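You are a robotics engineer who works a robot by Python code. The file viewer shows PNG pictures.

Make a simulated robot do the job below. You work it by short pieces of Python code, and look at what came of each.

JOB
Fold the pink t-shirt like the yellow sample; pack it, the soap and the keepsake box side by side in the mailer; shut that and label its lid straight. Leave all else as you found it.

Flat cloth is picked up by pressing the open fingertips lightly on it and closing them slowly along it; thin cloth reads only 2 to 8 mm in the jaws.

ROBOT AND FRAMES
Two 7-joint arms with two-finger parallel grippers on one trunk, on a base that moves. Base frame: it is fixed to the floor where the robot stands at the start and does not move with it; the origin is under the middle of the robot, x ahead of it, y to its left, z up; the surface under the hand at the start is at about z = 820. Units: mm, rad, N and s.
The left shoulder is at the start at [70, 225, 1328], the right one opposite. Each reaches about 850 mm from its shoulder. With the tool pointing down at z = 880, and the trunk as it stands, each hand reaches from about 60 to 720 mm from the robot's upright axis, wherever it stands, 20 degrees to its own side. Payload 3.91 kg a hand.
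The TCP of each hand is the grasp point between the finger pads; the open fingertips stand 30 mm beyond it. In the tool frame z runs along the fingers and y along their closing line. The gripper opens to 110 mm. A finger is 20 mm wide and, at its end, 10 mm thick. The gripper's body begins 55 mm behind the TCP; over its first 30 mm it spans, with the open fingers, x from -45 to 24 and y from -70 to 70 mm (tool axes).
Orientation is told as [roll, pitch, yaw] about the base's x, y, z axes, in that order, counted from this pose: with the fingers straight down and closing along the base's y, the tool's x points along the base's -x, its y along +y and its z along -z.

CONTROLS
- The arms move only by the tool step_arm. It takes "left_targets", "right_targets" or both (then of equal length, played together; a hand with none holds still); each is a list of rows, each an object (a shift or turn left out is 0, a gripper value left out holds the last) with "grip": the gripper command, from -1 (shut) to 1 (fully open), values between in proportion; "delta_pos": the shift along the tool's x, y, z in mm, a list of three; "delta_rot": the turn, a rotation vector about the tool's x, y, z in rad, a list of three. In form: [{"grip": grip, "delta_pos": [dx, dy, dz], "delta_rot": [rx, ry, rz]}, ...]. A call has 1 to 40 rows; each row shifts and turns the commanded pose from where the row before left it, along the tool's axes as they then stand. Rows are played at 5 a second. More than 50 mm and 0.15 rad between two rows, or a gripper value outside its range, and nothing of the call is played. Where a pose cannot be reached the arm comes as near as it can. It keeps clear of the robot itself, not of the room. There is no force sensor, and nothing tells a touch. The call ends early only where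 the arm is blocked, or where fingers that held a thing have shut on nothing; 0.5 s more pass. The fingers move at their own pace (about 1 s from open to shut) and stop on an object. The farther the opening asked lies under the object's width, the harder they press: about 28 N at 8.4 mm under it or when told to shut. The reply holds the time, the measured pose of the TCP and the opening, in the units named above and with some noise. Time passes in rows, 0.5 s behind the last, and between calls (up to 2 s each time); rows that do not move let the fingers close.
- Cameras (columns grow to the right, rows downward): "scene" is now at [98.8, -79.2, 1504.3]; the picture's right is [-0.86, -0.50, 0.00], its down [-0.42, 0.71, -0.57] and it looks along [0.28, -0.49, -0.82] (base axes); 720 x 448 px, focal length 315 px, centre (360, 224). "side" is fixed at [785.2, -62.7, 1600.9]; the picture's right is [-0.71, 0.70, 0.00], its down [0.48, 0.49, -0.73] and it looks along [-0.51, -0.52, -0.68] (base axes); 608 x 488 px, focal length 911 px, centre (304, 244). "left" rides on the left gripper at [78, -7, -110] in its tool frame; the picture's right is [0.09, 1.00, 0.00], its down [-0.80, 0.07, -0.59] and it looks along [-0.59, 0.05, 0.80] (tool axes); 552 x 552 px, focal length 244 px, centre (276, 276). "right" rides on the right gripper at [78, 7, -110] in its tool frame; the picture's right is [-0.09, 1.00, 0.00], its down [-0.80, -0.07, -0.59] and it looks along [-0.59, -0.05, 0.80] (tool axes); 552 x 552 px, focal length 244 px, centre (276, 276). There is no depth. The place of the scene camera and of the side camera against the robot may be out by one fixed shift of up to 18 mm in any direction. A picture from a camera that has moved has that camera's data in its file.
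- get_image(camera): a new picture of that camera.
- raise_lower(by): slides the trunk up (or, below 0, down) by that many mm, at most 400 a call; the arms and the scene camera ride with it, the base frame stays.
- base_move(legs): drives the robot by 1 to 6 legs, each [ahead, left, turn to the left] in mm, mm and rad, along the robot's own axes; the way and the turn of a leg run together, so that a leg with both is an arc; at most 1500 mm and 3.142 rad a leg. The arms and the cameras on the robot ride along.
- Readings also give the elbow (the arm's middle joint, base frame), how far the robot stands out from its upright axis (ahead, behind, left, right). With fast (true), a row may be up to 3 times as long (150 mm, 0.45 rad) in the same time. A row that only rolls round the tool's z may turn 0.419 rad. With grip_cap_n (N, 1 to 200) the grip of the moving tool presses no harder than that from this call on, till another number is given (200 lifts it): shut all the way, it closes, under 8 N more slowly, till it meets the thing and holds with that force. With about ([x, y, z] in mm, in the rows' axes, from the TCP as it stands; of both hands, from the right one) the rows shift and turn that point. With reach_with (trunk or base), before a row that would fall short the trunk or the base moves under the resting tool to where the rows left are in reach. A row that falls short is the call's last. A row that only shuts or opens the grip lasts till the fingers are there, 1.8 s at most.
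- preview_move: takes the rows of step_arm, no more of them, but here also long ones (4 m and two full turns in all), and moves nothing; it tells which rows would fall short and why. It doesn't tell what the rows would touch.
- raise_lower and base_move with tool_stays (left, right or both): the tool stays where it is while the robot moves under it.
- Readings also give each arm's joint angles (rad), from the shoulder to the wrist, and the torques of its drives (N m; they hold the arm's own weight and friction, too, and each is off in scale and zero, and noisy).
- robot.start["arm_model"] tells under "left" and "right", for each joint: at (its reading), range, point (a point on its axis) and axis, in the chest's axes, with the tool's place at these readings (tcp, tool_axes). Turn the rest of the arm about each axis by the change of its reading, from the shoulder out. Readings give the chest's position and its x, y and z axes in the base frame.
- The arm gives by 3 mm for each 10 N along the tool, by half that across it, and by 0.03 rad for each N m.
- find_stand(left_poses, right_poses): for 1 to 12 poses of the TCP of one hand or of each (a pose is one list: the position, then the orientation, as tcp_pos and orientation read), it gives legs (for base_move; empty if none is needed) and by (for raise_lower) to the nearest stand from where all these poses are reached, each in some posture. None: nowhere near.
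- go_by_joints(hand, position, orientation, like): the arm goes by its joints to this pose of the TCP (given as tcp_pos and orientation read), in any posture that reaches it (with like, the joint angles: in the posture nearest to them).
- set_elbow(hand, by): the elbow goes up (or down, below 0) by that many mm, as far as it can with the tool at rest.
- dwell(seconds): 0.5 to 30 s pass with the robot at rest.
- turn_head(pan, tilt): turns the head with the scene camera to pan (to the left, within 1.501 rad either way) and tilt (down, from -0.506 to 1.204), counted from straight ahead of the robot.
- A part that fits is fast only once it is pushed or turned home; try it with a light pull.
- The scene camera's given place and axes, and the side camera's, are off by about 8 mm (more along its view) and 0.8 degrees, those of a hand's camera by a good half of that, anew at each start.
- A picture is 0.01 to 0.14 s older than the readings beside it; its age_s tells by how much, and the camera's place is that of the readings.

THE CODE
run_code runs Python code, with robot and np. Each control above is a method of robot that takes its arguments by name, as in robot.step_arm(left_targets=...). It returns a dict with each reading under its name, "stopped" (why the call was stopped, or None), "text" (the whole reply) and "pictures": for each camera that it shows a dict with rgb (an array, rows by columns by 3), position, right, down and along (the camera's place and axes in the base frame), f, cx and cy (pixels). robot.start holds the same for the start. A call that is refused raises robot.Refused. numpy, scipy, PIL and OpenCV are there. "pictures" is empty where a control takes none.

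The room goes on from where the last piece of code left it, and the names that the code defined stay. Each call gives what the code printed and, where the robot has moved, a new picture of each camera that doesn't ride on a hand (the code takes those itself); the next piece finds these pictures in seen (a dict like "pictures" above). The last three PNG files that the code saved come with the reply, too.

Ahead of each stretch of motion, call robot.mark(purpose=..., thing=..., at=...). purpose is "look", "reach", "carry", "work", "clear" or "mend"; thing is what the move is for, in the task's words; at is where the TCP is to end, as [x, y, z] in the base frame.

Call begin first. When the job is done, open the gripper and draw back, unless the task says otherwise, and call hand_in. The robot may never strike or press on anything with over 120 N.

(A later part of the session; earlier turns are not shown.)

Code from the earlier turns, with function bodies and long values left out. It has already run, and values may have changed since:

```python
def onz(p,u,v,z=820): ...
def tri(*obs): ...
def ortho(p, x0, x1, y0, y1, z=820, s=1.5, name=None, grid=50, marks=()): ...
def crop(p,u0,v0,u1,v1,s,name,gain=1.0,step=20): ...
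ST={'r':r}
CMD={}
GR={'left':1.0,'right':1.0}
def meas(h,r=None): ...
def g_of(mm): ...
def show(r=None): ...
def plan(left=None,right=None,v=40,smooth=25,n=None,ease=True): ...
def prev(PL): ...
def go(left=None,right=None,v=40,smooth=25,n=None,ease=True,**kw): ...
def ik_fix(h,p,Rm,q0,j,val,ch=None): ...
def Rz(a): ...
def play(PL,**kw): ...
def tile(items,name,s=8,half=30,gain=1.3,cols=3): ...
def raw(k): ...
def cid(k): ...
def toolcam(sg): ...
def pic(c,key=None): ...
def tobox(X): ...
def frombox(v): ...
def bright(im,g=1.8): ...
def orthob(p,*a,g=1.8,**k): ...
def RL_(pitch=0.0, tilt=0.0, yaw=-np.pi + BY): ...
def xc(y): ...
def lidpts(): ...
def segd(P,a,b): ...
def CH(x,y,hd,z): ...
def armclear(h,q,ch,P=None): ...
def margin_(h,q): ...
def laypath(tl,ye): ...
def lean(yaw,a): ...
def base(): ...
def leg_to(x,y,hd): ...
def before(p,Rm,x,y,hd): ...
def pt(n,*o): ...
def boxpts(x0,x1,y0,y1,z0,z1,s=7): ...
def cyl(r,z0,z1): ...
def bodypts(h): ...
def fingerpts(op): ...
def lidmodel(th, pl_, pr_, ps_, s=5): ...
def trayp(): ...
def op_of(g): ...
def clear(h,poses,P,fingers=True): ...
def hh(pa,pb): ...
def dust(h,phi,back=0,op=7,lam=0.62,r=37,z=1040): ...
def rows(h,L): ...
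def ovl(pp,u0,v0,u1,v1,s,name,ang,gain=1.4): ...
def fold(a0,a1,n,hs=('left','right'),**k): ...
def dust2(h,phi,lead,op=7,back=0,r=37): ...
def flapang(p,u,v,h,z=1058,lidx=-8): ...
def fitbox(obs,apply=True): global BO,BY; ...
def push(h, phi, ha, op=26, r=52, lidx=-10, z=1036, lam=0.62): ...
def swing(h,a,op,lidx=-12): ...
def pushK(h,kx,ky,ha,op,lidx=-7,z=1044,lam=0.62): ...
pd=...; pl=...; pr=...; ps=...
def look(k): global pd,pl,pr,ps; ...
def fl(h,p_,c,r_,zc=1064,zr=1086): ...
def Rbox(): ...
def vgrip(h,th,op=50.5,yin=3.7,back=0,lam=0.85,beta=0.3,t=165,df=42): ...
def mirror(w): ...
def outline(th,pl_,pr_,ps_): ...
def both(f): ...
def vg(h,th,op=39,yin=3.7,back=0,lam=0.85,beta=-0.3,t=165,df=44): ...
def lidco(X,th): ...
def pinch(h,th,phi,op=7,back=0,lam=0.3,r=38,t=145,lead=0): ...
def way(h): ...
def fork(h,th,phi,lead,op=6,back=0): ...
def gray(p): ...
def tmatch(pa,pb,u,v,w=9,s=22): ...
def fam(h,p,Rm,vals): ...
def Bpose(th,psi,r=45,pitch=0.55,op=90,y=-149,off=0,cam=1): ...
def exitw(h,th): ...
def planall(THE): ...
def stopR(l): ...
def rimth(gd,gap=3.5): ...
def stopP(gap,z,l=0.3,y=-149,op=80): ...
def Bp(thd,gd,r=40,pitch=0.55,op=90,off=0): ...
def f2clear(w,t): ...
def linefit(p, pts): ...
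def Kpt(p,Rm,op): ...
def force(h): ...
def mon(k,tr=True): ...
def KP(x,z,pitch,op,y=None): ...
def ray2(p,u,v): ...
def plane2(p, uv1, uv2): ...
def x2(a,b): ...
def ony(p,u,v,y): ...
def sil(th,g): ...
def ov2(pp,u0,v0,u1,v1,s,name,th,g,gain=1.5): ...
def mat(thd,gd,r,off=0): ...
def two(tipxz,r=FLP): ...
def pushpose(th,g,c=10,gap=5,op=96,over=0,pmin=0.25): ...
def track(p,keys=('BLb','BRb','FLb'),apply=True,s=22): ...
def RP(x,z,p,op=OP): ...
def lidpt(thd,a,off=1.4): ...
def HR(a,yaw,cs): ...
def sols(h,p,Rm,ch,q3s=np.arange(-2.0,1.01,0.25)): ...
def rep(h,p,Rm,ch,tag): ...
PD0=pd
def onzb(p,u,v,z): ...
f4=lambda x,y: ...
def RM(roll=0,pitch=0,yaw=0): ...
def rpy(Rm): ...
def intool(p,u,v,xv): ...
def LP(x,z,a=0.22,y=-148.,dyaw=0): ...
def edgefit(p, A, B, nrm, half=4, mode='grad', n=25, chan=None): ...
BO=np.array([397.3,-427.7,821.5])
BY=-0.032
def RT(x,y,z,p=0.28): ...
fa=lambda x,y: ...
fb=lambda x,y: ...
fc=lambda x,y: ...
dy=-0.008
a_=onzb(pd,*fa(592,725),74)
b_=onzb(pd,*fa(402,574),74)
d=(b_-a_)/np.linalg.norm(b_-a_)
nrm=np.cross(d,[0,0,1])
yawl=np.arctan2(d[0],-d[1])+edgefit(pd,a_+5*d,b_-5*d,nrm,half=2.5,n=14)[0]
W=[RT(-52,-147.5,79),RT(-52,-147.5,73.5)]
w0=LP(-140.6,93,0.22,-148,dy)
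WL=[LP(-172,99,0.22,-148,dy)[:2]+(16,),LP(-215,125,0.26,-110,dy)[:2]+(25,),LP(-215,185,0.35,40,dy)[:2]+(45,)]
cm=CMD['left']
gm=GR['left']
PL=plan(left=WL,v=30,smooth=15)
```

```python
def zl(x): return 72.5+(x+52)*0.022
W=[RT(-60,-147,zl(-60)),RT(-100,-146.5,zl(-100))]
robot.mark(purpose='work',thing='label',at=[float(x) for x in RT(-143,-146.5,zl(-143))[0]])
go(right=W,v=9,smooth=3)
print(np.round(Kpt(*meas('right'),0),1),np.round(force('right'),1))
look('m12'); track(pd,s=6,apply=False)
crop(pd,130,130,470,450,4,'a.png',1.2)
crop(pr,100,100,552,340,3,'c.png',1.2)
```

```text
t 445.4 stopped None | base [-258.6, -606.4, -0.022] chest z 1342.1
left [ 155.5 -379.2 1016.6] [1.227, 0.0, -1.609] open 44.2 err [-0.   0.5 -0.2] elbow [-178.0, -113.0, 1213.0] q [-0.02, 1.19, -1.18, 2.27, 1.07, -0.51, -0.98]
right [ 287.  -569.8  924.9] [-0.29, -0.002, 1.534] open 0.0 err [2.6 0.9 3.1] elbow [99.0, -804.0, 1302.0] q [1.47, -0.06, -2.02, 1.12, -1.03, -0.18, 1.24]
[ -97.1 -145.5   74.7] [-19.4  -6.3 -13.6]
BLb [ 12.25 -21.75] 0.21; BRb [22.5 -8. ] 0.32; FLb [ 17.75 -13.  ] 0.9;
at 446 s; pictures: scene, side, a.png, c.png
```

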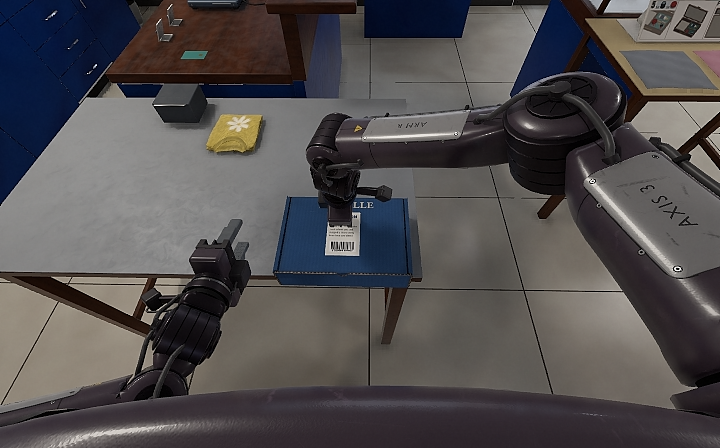

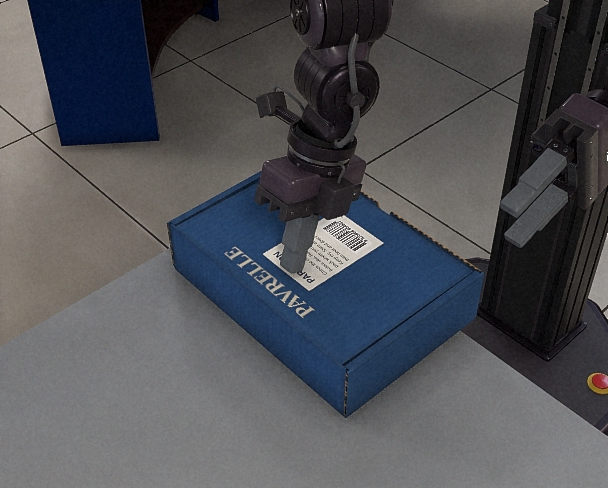

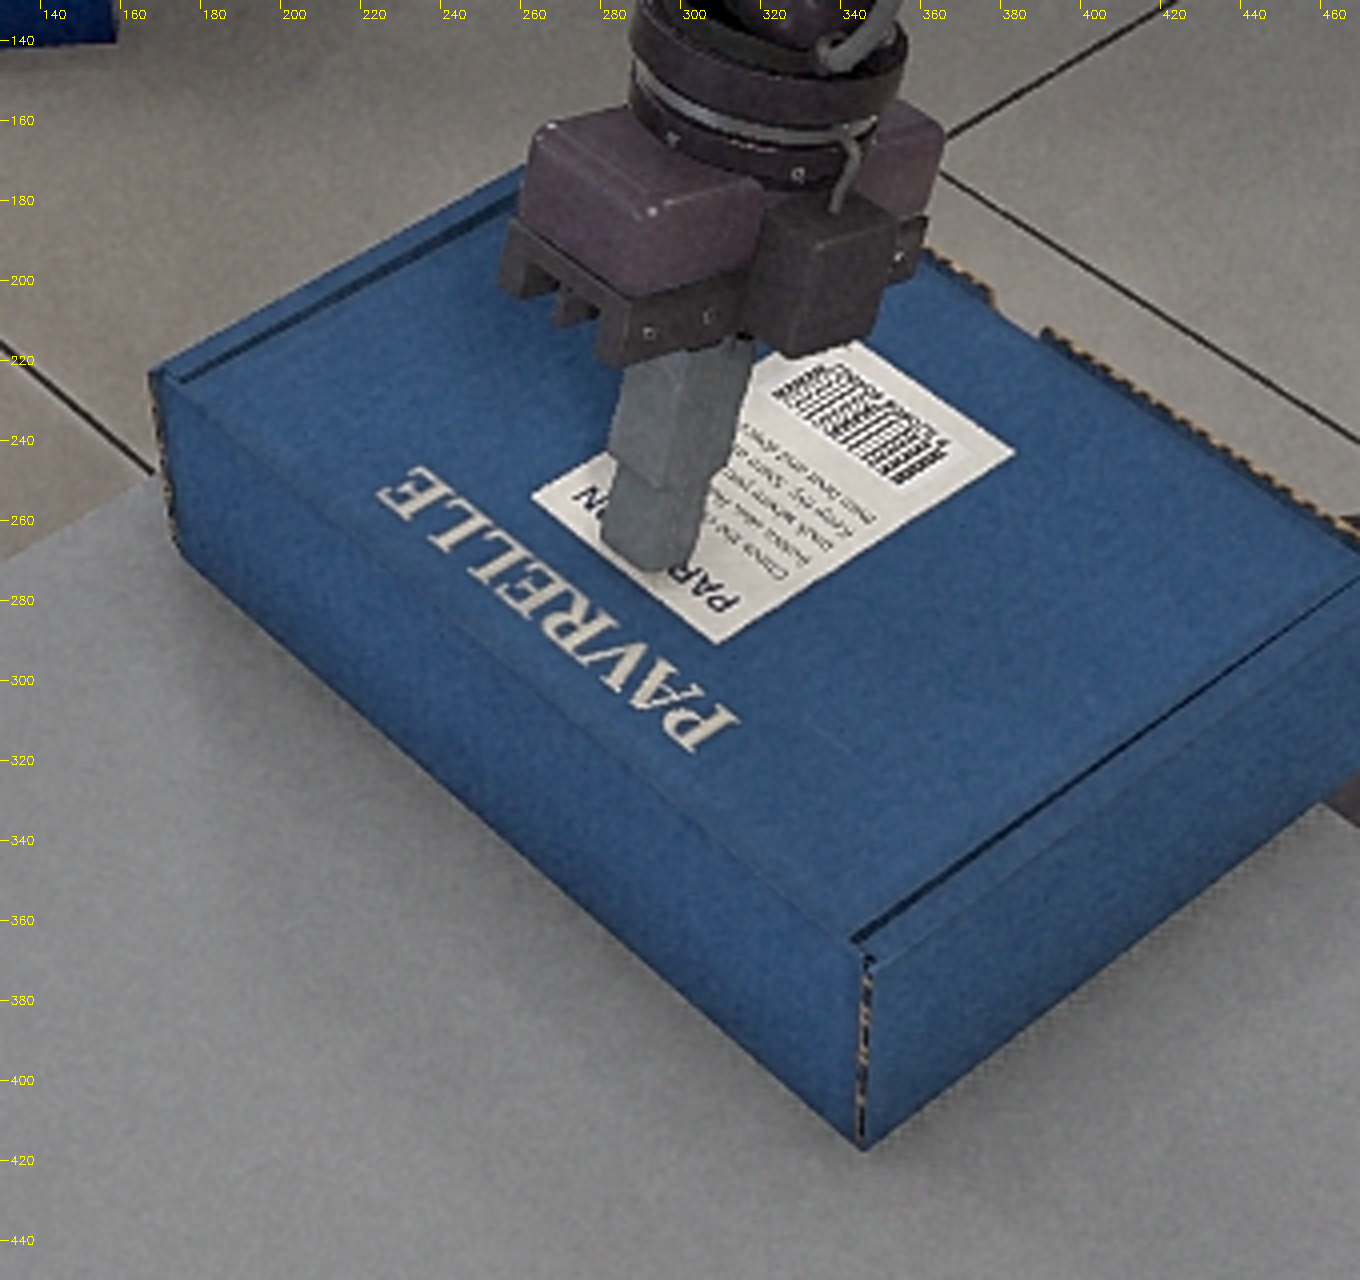

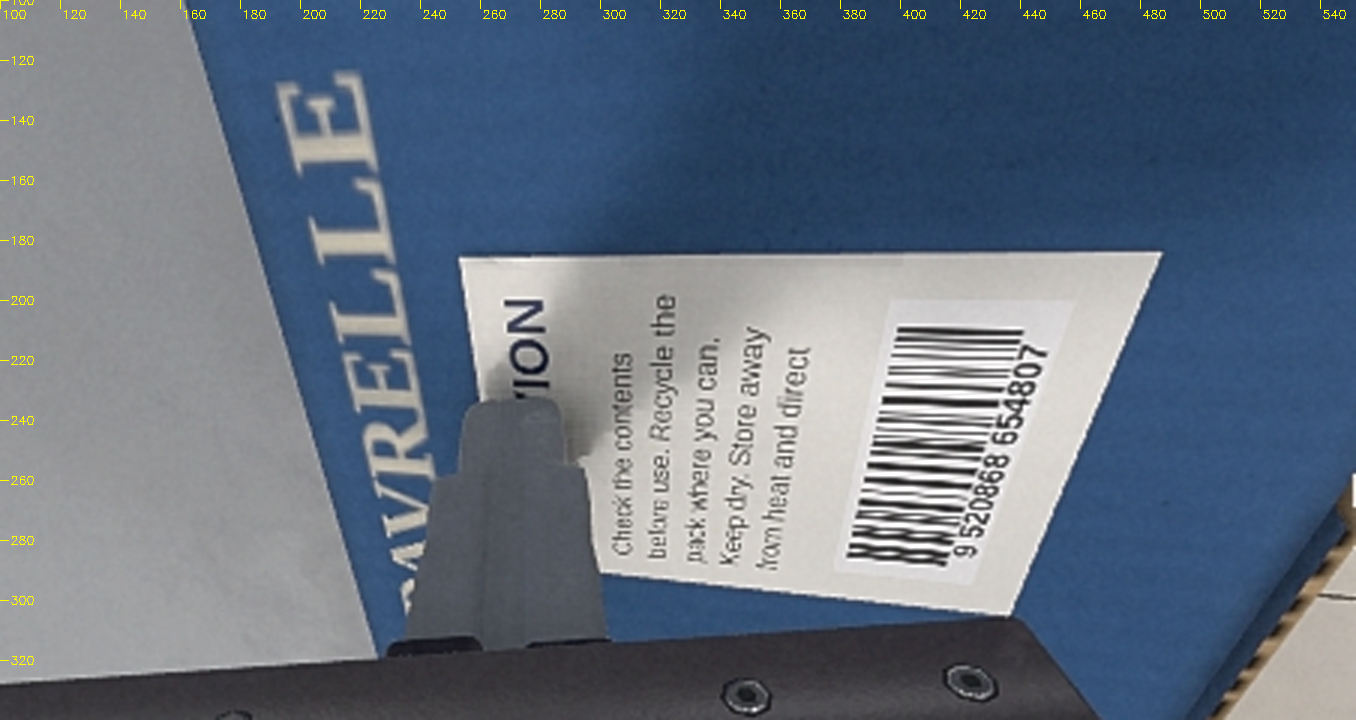

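```python
Bold,Yold=BO.copy(),BY
BO=BO+[-44,1,0]; track(pd,keys=('BLb','BRb'),s=10)
print(np.round(Kpt(*meas('right'),0),1),np.round(Kpt(*CMD['right'][:2],0),1))
exb=Rz(BY)@[1,0,0]
p=CMD['right'][0].copy(); p[2]-=0.8
W=[(p+8*exb,None,None),(p+80*exb,None,None)]
PL=plan(right=W,v=10,smooth=3); print(len(PL['right']),np.round(W[-1][0])); r=prev(PL)
q,e=ik_fix('right',W[-1][0],CMD['right'][1],np.array(ST['r']['right_joint angles']),2,-2.06); print(np.round(q,2),e)
```

```text
BLb [ 45.25 -39.5 ] 0.97; BRb [ 48.25 -31.5 ] 0.99; [ 355.46 -425.9    -0.04] [-0.1 -0.1  0.1  0.2]
[ -54.3 -146.4   74.7] [ -57.2 -147.3   71.4]
11 [ 364. -574.  921.]
11 rows: every row is in reach
[ 1.37 -0.27 -2.06  0.51 -1.    0.05  0.93] 4.980894562323214e-13
at 446 s; pictures: scene, side
```

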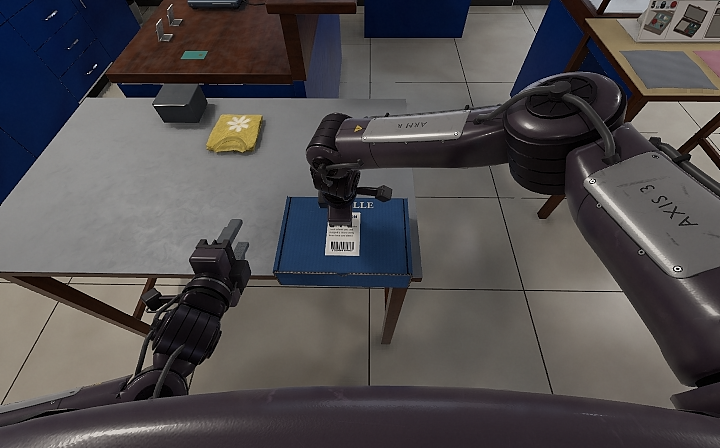

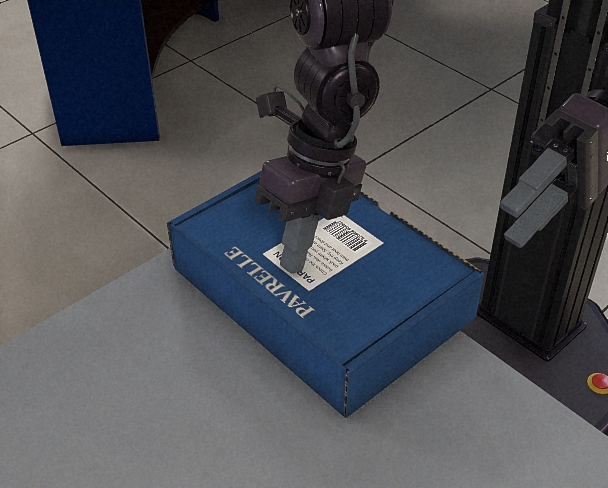

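```python
robot.mark(purpose='mend',thing='mailer',at=[float(x) for x in W[-1][0]])
play(PL); show()
look('m13')
BO=BO+70*exb; track(pd,keys=('BLb','BRb','FLb'),s=14)
print(np.round(Kpt(*meas('right'),0),1),np.round(force('right'),1))
crop(pd,90,150,470,480,3.5,'a.png',1.2)
crop(pr,100,100,552,340,3,'c.png',1.2)
```

```text
t 448.1 stopped None | base [-258.6, -606.4, -0.022] chest z 1342.2
left [ 154.6 -379.3 1016.8] [1.218, 0.0, -1.609] open 44.2 err [-0.9  0.4  0. ] elbow [-177.0, -113.0, 1214.0] q [-0.02, 1.19, -1.18, 2.27, 1.06, -0.52, -0.97]
right [ 363.7 -571.8  924.8] [-0.279, -0.002, 1.539] open 0.0 err [-0.6  1.9  3.8] elbow [82.0, -743.0, 1281.0] q [1.39, -0.27, -2.08, 0.55, -1.0, 0.06, 0.96]
BLb [-7.5   2.75] 0.97; BRb [-3.75 -0.25] 0.99; FLb [-4.5   3.75] 0.99; [ 429.41 -427.75   -0.03] [-0.1 -0.1  0.1  0.2  0.  -0. ]
[ -52.6 -146.1   74.5] [  1.  -12.7 -13.1]
at 448 s; pictures: scene, side, a.png, c.png
```

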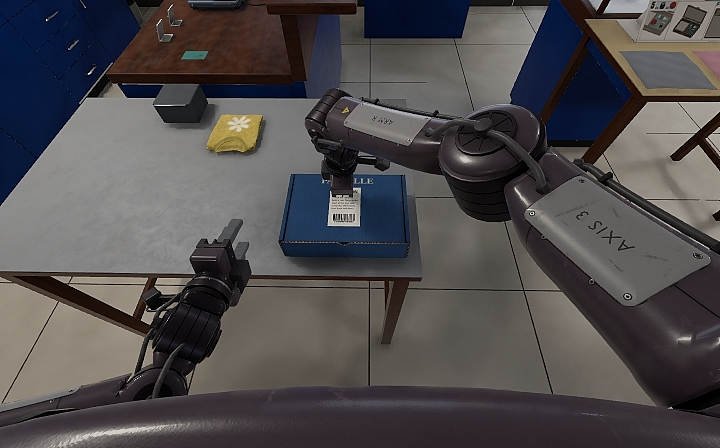

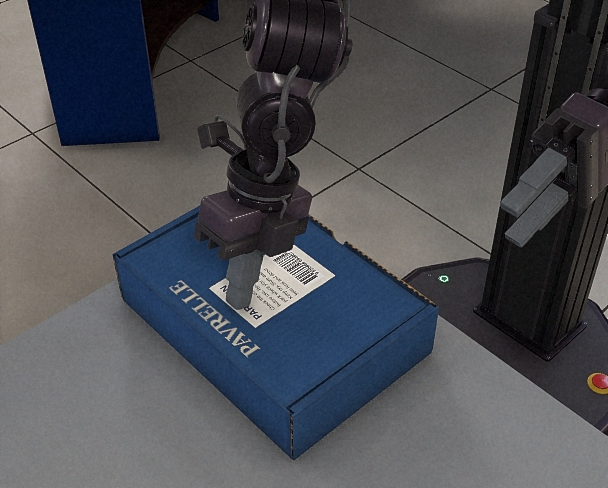

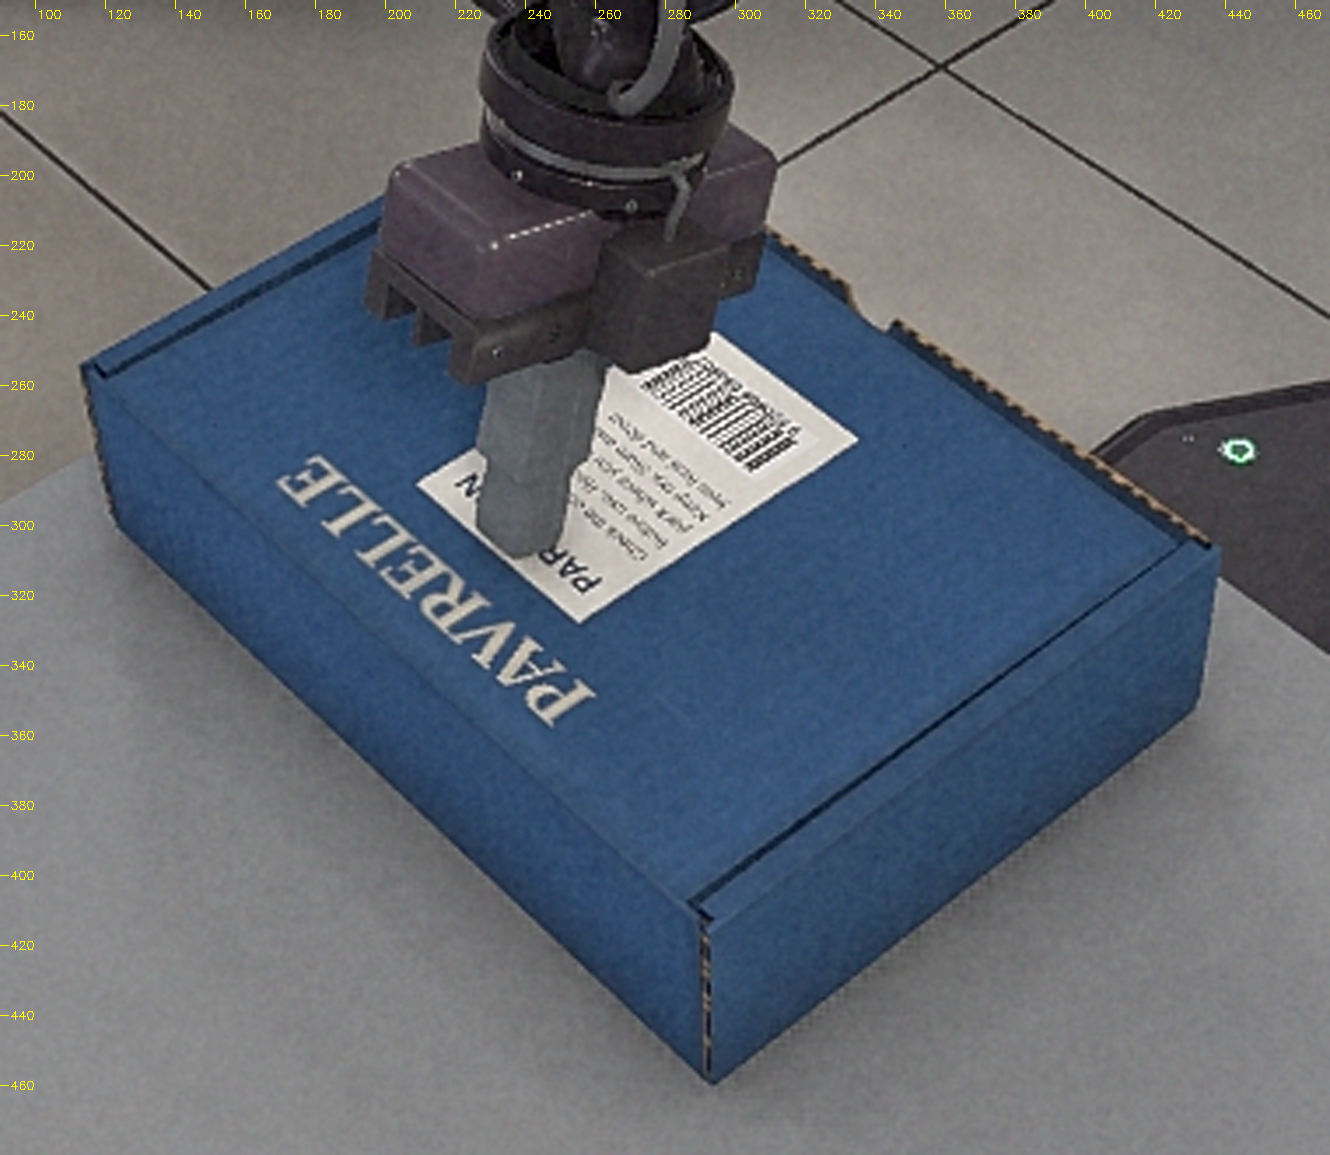

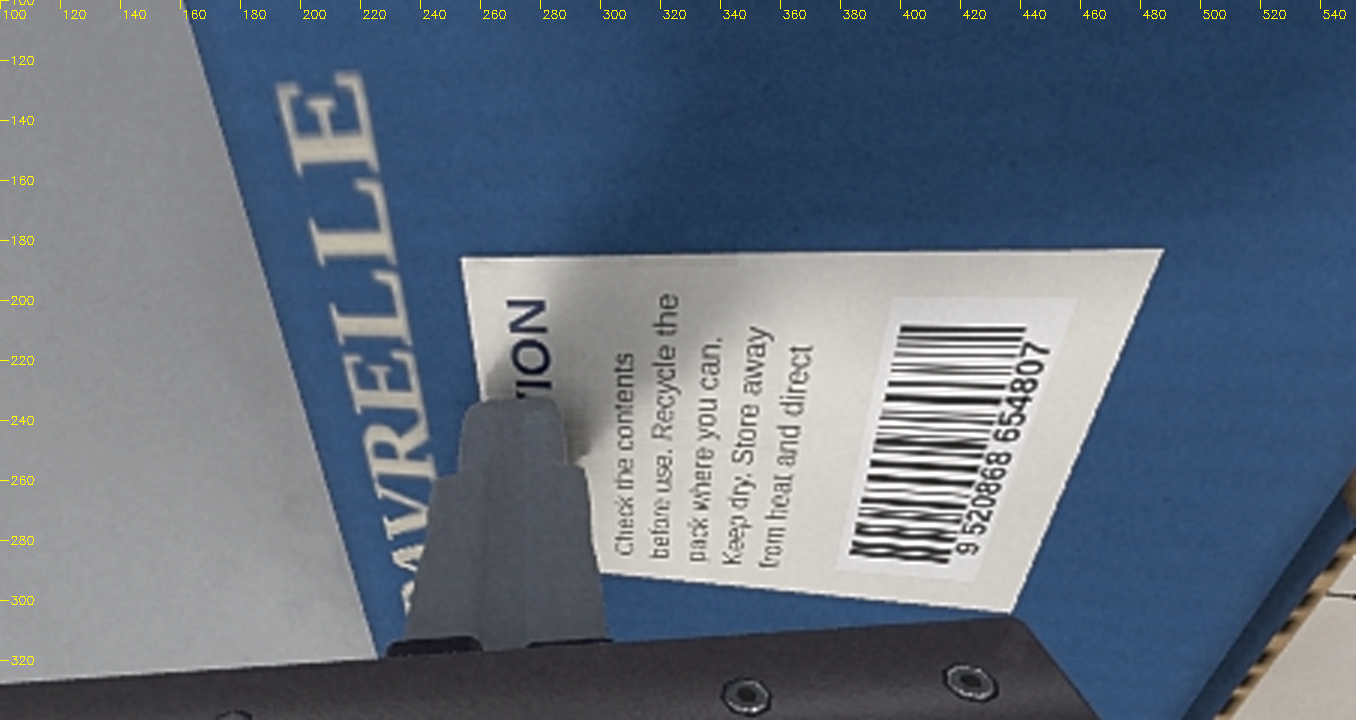

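```python
crop(pd,385,275,450,340,14,'a.png',1.6,step=10)
crop(PD0,405,255,470,320,14,'b.png',1.6,step=10)
fa=lambda x,y:(90+(x+.5)/3.5-.5,150+(y+.5)/3.5-.5); fc=lambda x,y:(100+(x+.5)/3-.5,100+(y+.5)/3-.5)
for n_,obs in [('label NL',[(pd,*fa(858,439)),(pr,*fc(1012,611))]),('label FR',[(pd,*fa(416,485)),(pr,*fc(461,258))])]:
    X,e=tri(*obs); print(n_,np.round(tobox(X),1),np.round(e,1))
print(ony(pd,*fa(858,439),-107),ony(pd,*fa(582,624),-107))
```

```text
label NL [-158.9 -108.    68.9] [1.2 1.2]
label FR [ -44.8 -184.    72. ] [1. 1.]
[-159.08 -107.     70.78] [ -46.62 -107.     71.05]
at 448 s; pictures: a.png, b.png
```

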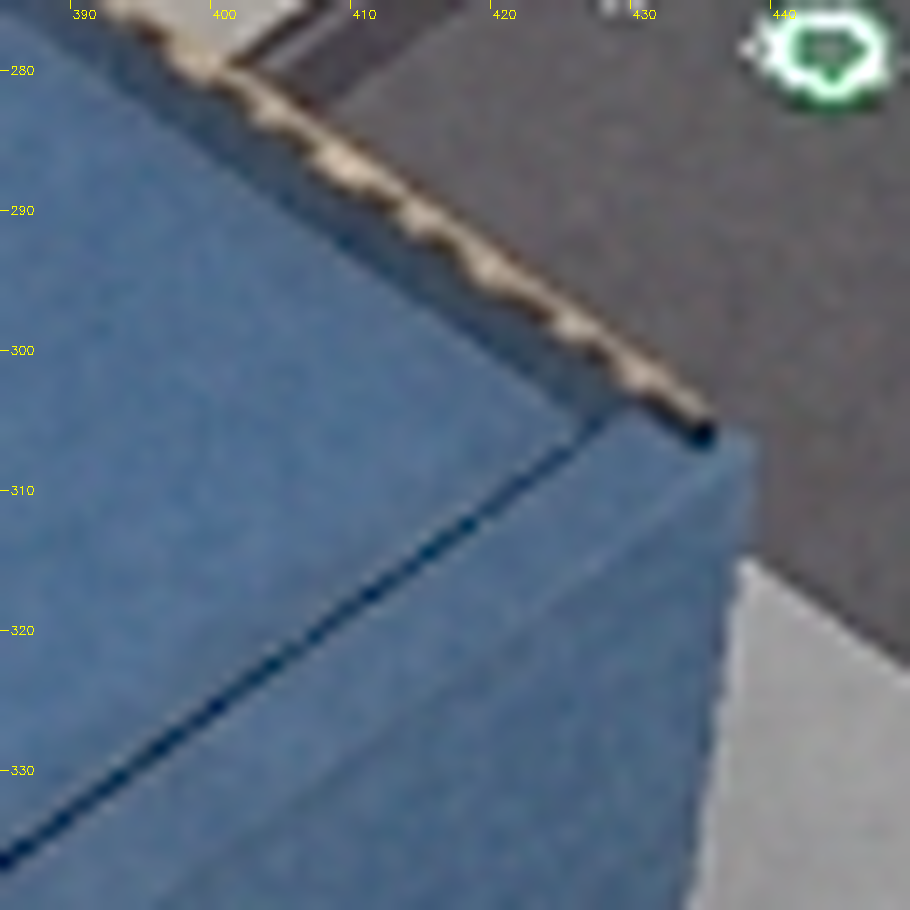

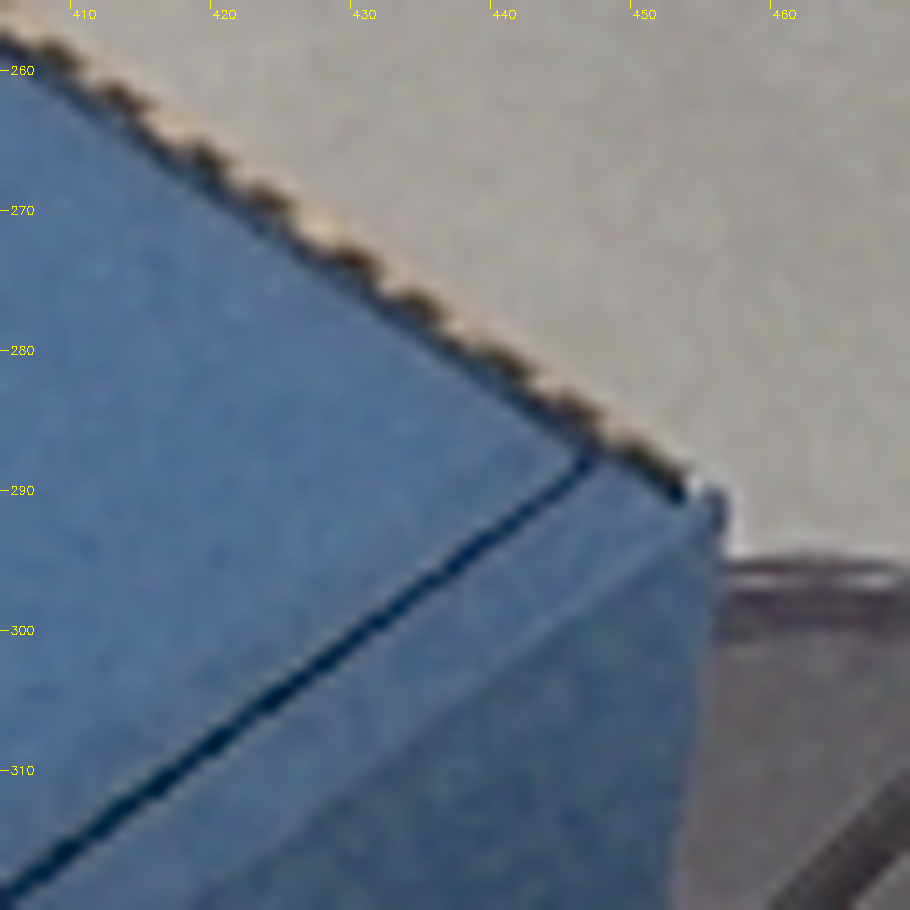

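```python
def Rw(x,z,y=-146.): w=RT(x,y,z); return (w[0],w[1],-1.0)
seq=[Rw(-53,78),Rw(-66,86),Rw(-86,86),Rw(-93,78),Rw(-93,71.2),Rw(-93,71.2)]
robot.mark(purpose='work',thing='label',at=[float(x) for x in seq[-1][0]])
play({'right':seq}); show(); print(np.round(Kpt(*meas('right'),0),1),np.round(force('right'),1))
seq=[Rw(-93,78),Rw(-105,85),Rw(-126,85),Rw(-133,77),Rw(-133,70.2),Rw(-133,70.2)]
robot.mark(purpose='work',thing='label',at=[float(x) for x in seq[-1][0]])
play({'right':seq}); show(); print(np.round(Kpt(*meas('right'),0),1),np.round(force('right'),1))
look('m14'); track(pd,s=8,apply=False)
crop(pd,90,150,470,480,3.5,'a.png',1.2)
crop(pr,20,100,472,340,3,'c.png',1.2)
```

```text
t 449.4 stopped None | base [-258.6, -606.4, -0.022] chest z 1342.6
left [ 154.7 -379.3 1016.9] [1.218, -0.002, -1.609] open 44.2 err [-0.8  0.4  0.1] elbow [-178.0, -113.0, 1214.0] q [-0.02, 1.19, -1.18, 2.27, 1.06, -0.52, -0.97]
right [ 324.1 -569.4  924.1] [-0.284, 0.0, 1.536] open 0.0 err [0.8 0.9 2.6] elbow [94.0, -780.0, 1298.0] q [1.45, -0.14, -2.05, 0.9, -1.0, -0.07, 1.13]
[ -92.1 -145.1   73.8] [-7.1 -6.2 -9.9]
t 450.8 stopped None | base [-258.6, -606.4, -0.022] chest z 1342.7
left [ 154.7 -379.4 1016.8] [1.218, 0.0, -1.609] open 44.2 err [-0.8  0.3  0. ] elbow [-178.0, -113.0, 1214.0] q [-0.02, 1.19, -1.18, 2.27, 1.06, -0.52, -0.97]
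right [ 283.5 -568.6  923.1] [-0.283, 0.0, 1.536] open 0.0 err [0.2 0.4 2.6] elbow [98.0, -802.0, 1301.0] q [1.46, -0.07, -2.02, 1.12, -1.03, -0.18, 1.24]
[-132.8 -145.6   72.8] [-3.2 -2.5 -9.4]
BLb [-7.5   2.75] 0.97; BRb [-3.75 -0.25] 0.99; FLb [-4.5   3.75] 0.99; [ 429.41 -427.75   -0.03] [-0.1 -0.1  0.1  0.2  0.  -0. ]
at 451 s; pictures: scene, side, a.png, c.png
```

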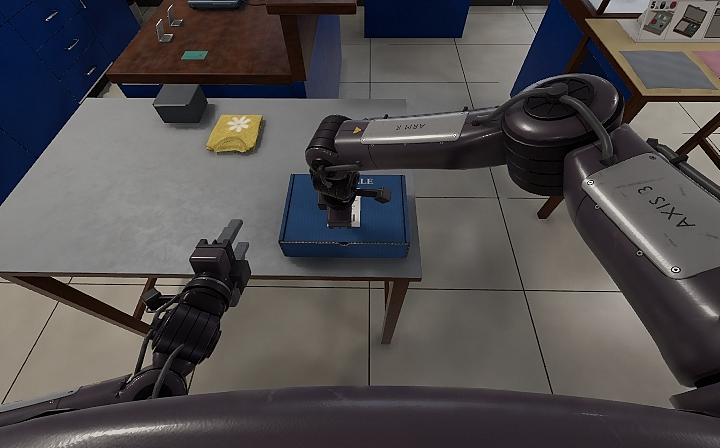

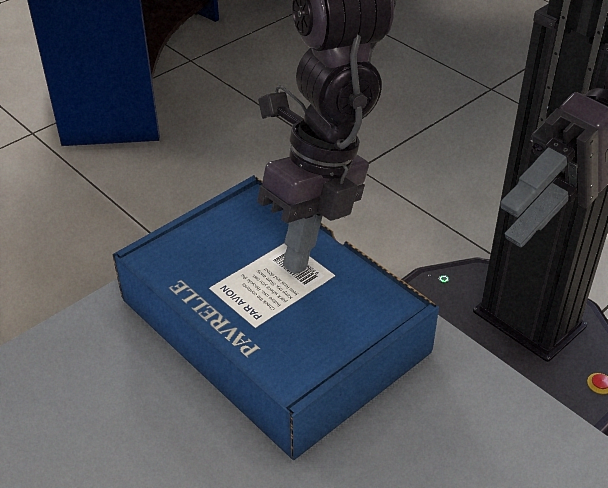

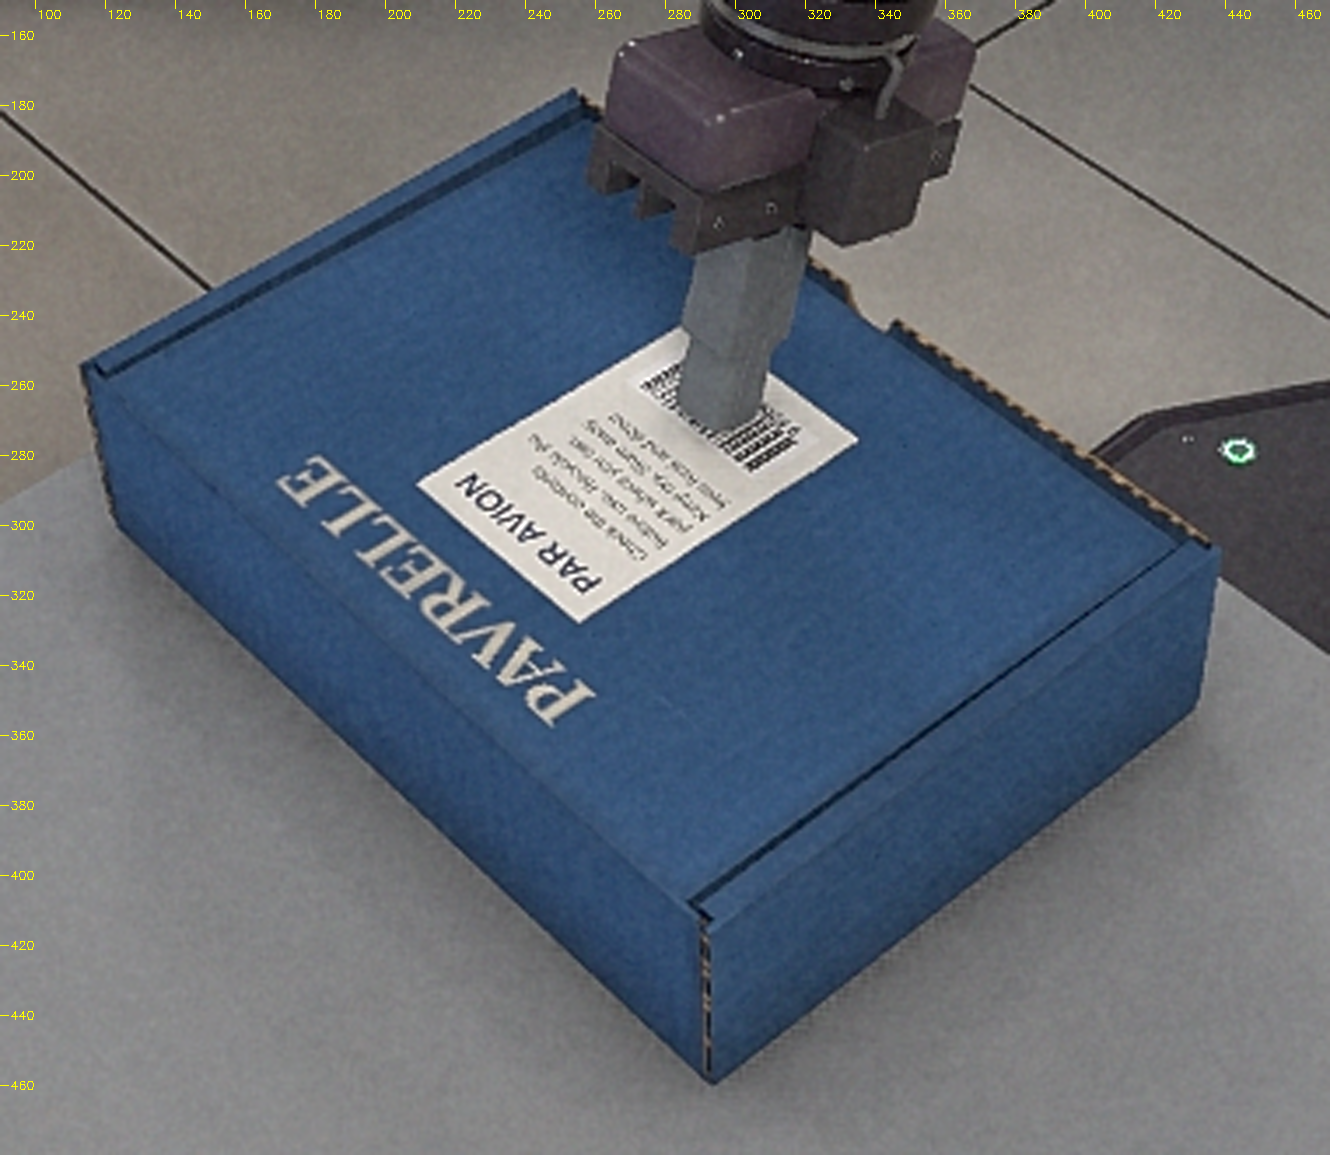

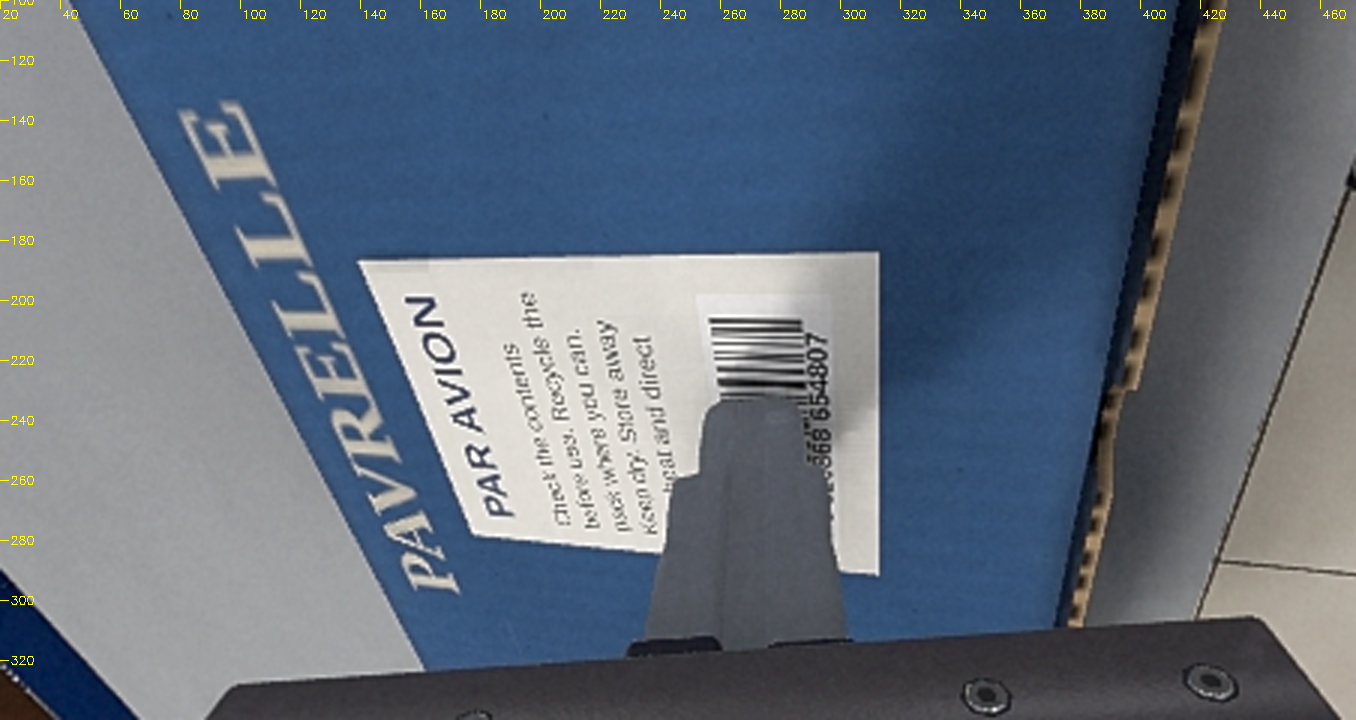

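```python
p,Rm=CMD['right'][:2]
WR=[(p+[0,0,35],Rm,5),(p+[-50,-60,110],Rm,55),(np.array([150,-750,1075.]),Rm,90)]
PL=plan(right=WR,v=42,smooth=25); n=len(PL['right']); assert n<14
PL['left']=[(CMD['left'][0],CMD['left'][1],g_of(44+(90-44)*min(1,(i+1)/5))) for i in range(n)]
prev(PL)
robot.mark(purpose='clear',thing='mailer',at=[150.,-750.,1075.])
play(PL); show()
look('z0'); track(pd,s=8)
crop(pd,90,150,470,480,3.5,'a.png',1.2)
ortho(pd,200,450,-750,-400,z=893,s=3.5,name='b.png',grid=0)
crop(ps,120,60,460,300,4,'c.png',1.2)
```

```text
10 rows: every row is in reach
t 453.3 stopped None | base [-258.6, -606.4, -0.022] chest z 1342.5
left [ 155.5 -379.9 1017. ] [1.22, 0.002, -1.611] open 89.8 err [-0.  -0.2  0.2] elbow [-177.0, -113.0, 1215.0] q [-0.02, 1.19, -1.18, 2.27, 1.06, -0.52, -0.97]
right [ 149.8 -750.5 1075.1] [-0.281, -0.004, 1.539] open 90.4 err [-0.2 -0.5  0.1] elbow [28.0, -1020.0, 1412.0] q [1.9, 0.71, -1.96, 2.22, -1.26, -0.19, 1.49]
BLb [-7.5  2.5] 0.97; BRb [-3.5  0. ] 0.99; FLb [-4.25  3.75] 0.99; [ 429.27 -427.66   -0.03] [ 0.   0.1  0.  -0.1 -0.1 -0.1]
at 453 s; pictures: scene, side, a.png, b.png, c.png
```

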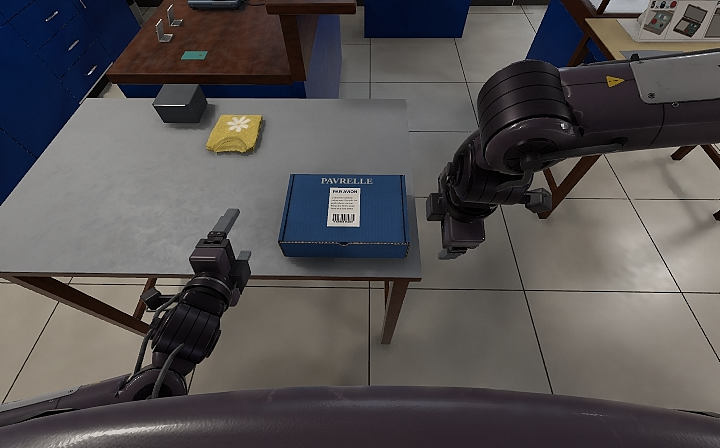

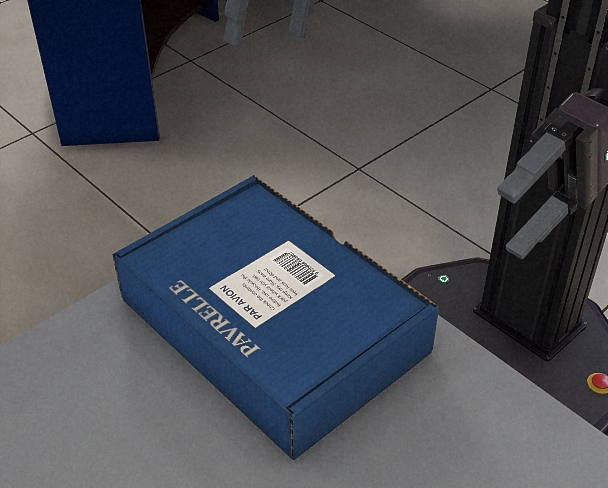

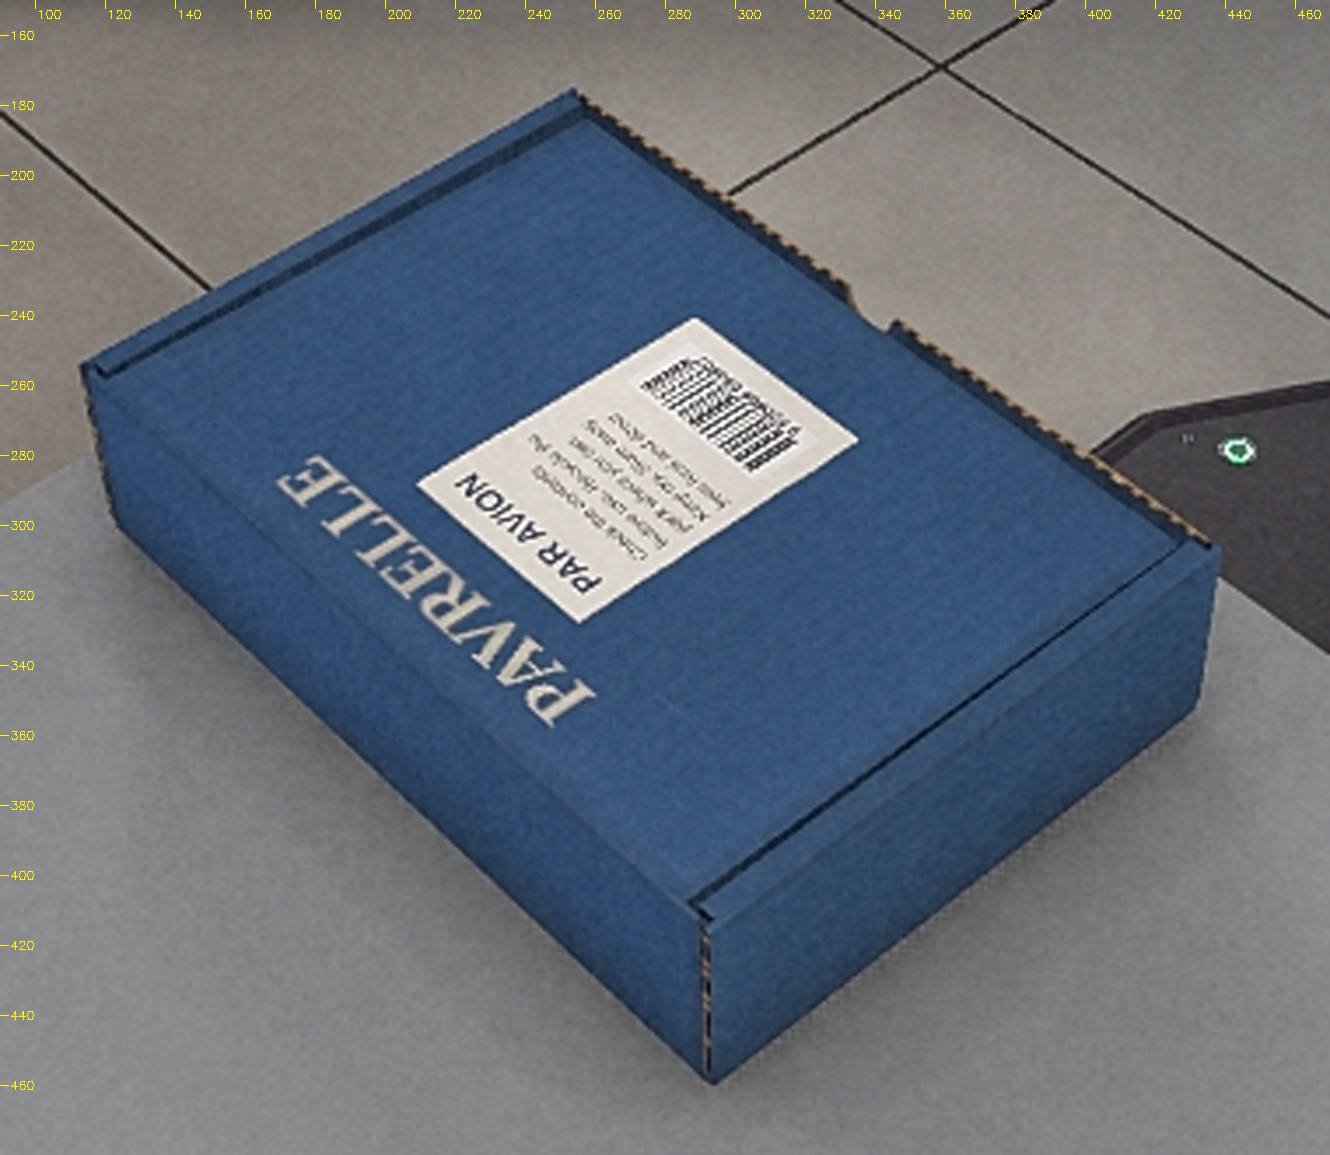

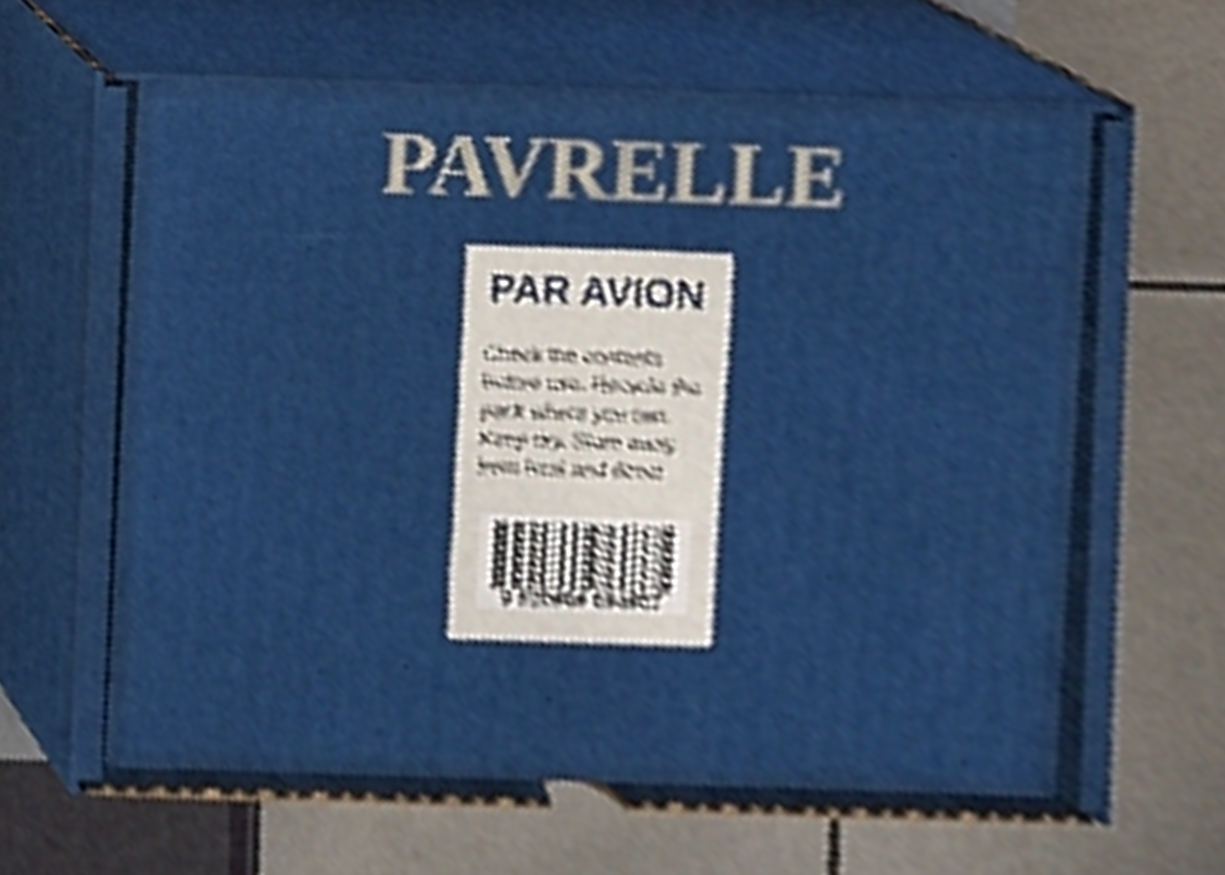

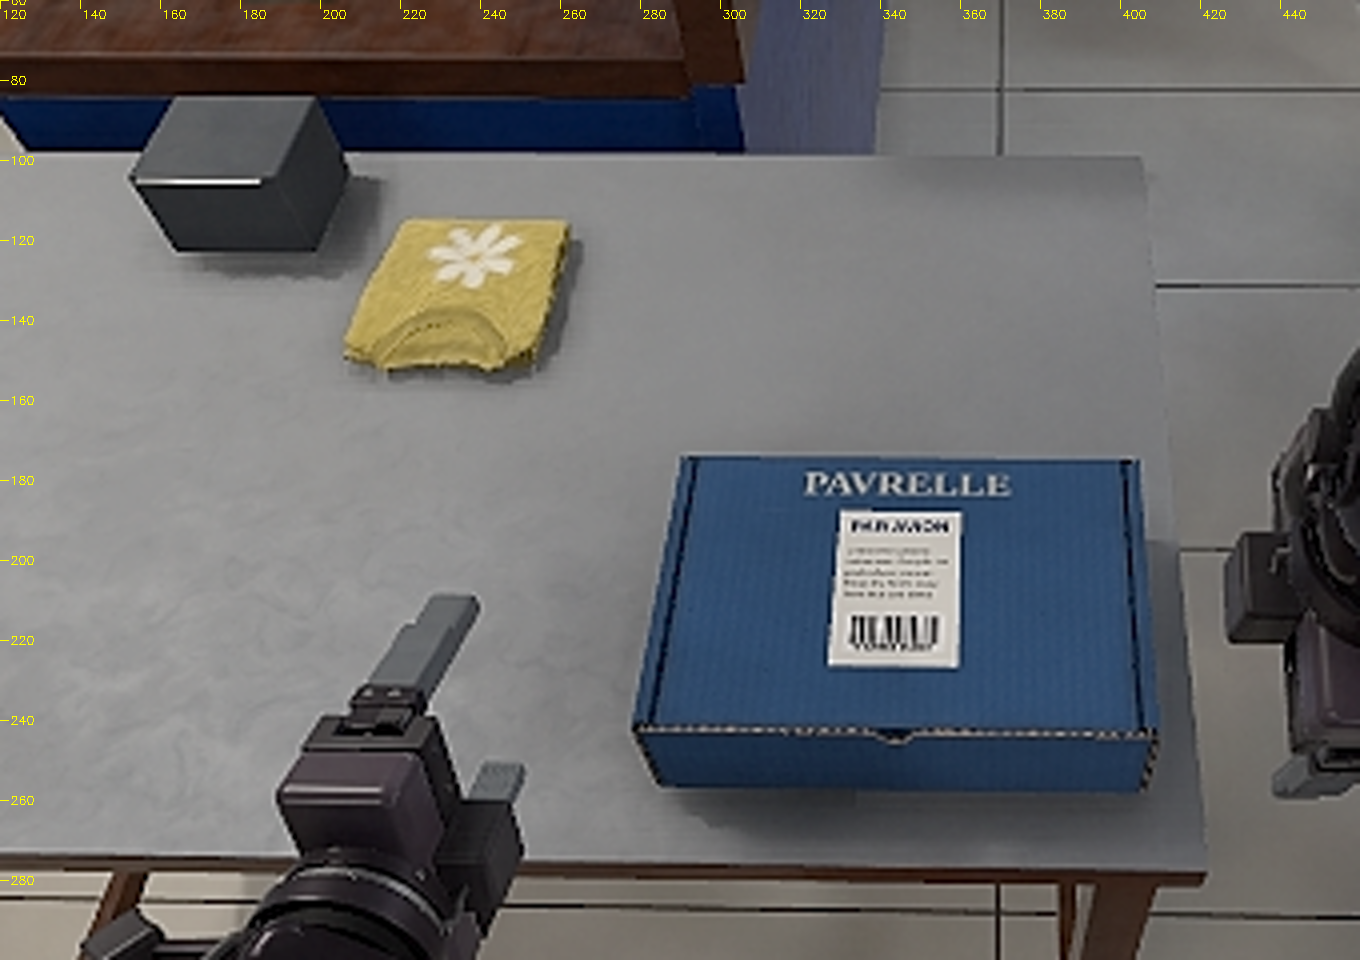

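```python
fa=lambda x,y:(90+(x+.5)/3.5-.5,150+(y+.5)/3.5-.5); fc=lambda x,y:(120+(x+.5)/4-.5,60+(y+.5)/4-.5)
def yawof(A,B,z,half=2.5,**k):
    a_=onzb(pd,*fa(*A),z); b_=onzb(pd,*fa(*B),z); d=(b_-a_)/np.linalg.norm(b_-a_)
    return round(float(np.degrees(np.arctan2(d[0],-d[1])+edgefit(pd,a_+6*d,b_-6*d,np.cross(d,[0,0,1]),half=half,n=14,**k)[0])),2)
print('label far edge',yawof((582,624),(416,485),72),'near edge',yawof((858,439),(696,317),69.5),'box back bottom edge',yawof((712,1085),(118,527),0,chan=(1,0,-1)))
print('dispenser',np.round(onz(ps,*fc(177,251),821.5)),np.round(onz(ps,*fc(316,252),821.5)))
print('sample',[np.round(onz(ps,*fc(*u),835)).tolist() for u in [(402,220),(568,221),(345,352),(535,352)]])
```

```text
label far edge -0.06 near edge 0.11 box back bottom edge -0.19
dispenser [736.  34. 822.] [731. -82. 822.]
sample [[752.0, -154.0, 835.0], [745.0, -293.0, 835.0], [598.0, -144.0, 835.0], [593.0, -290.0, 835.0]]
at 453 s; pictures: none, as the robot has not moved
```

Request:
hand_in()

```text
Handed in.
```

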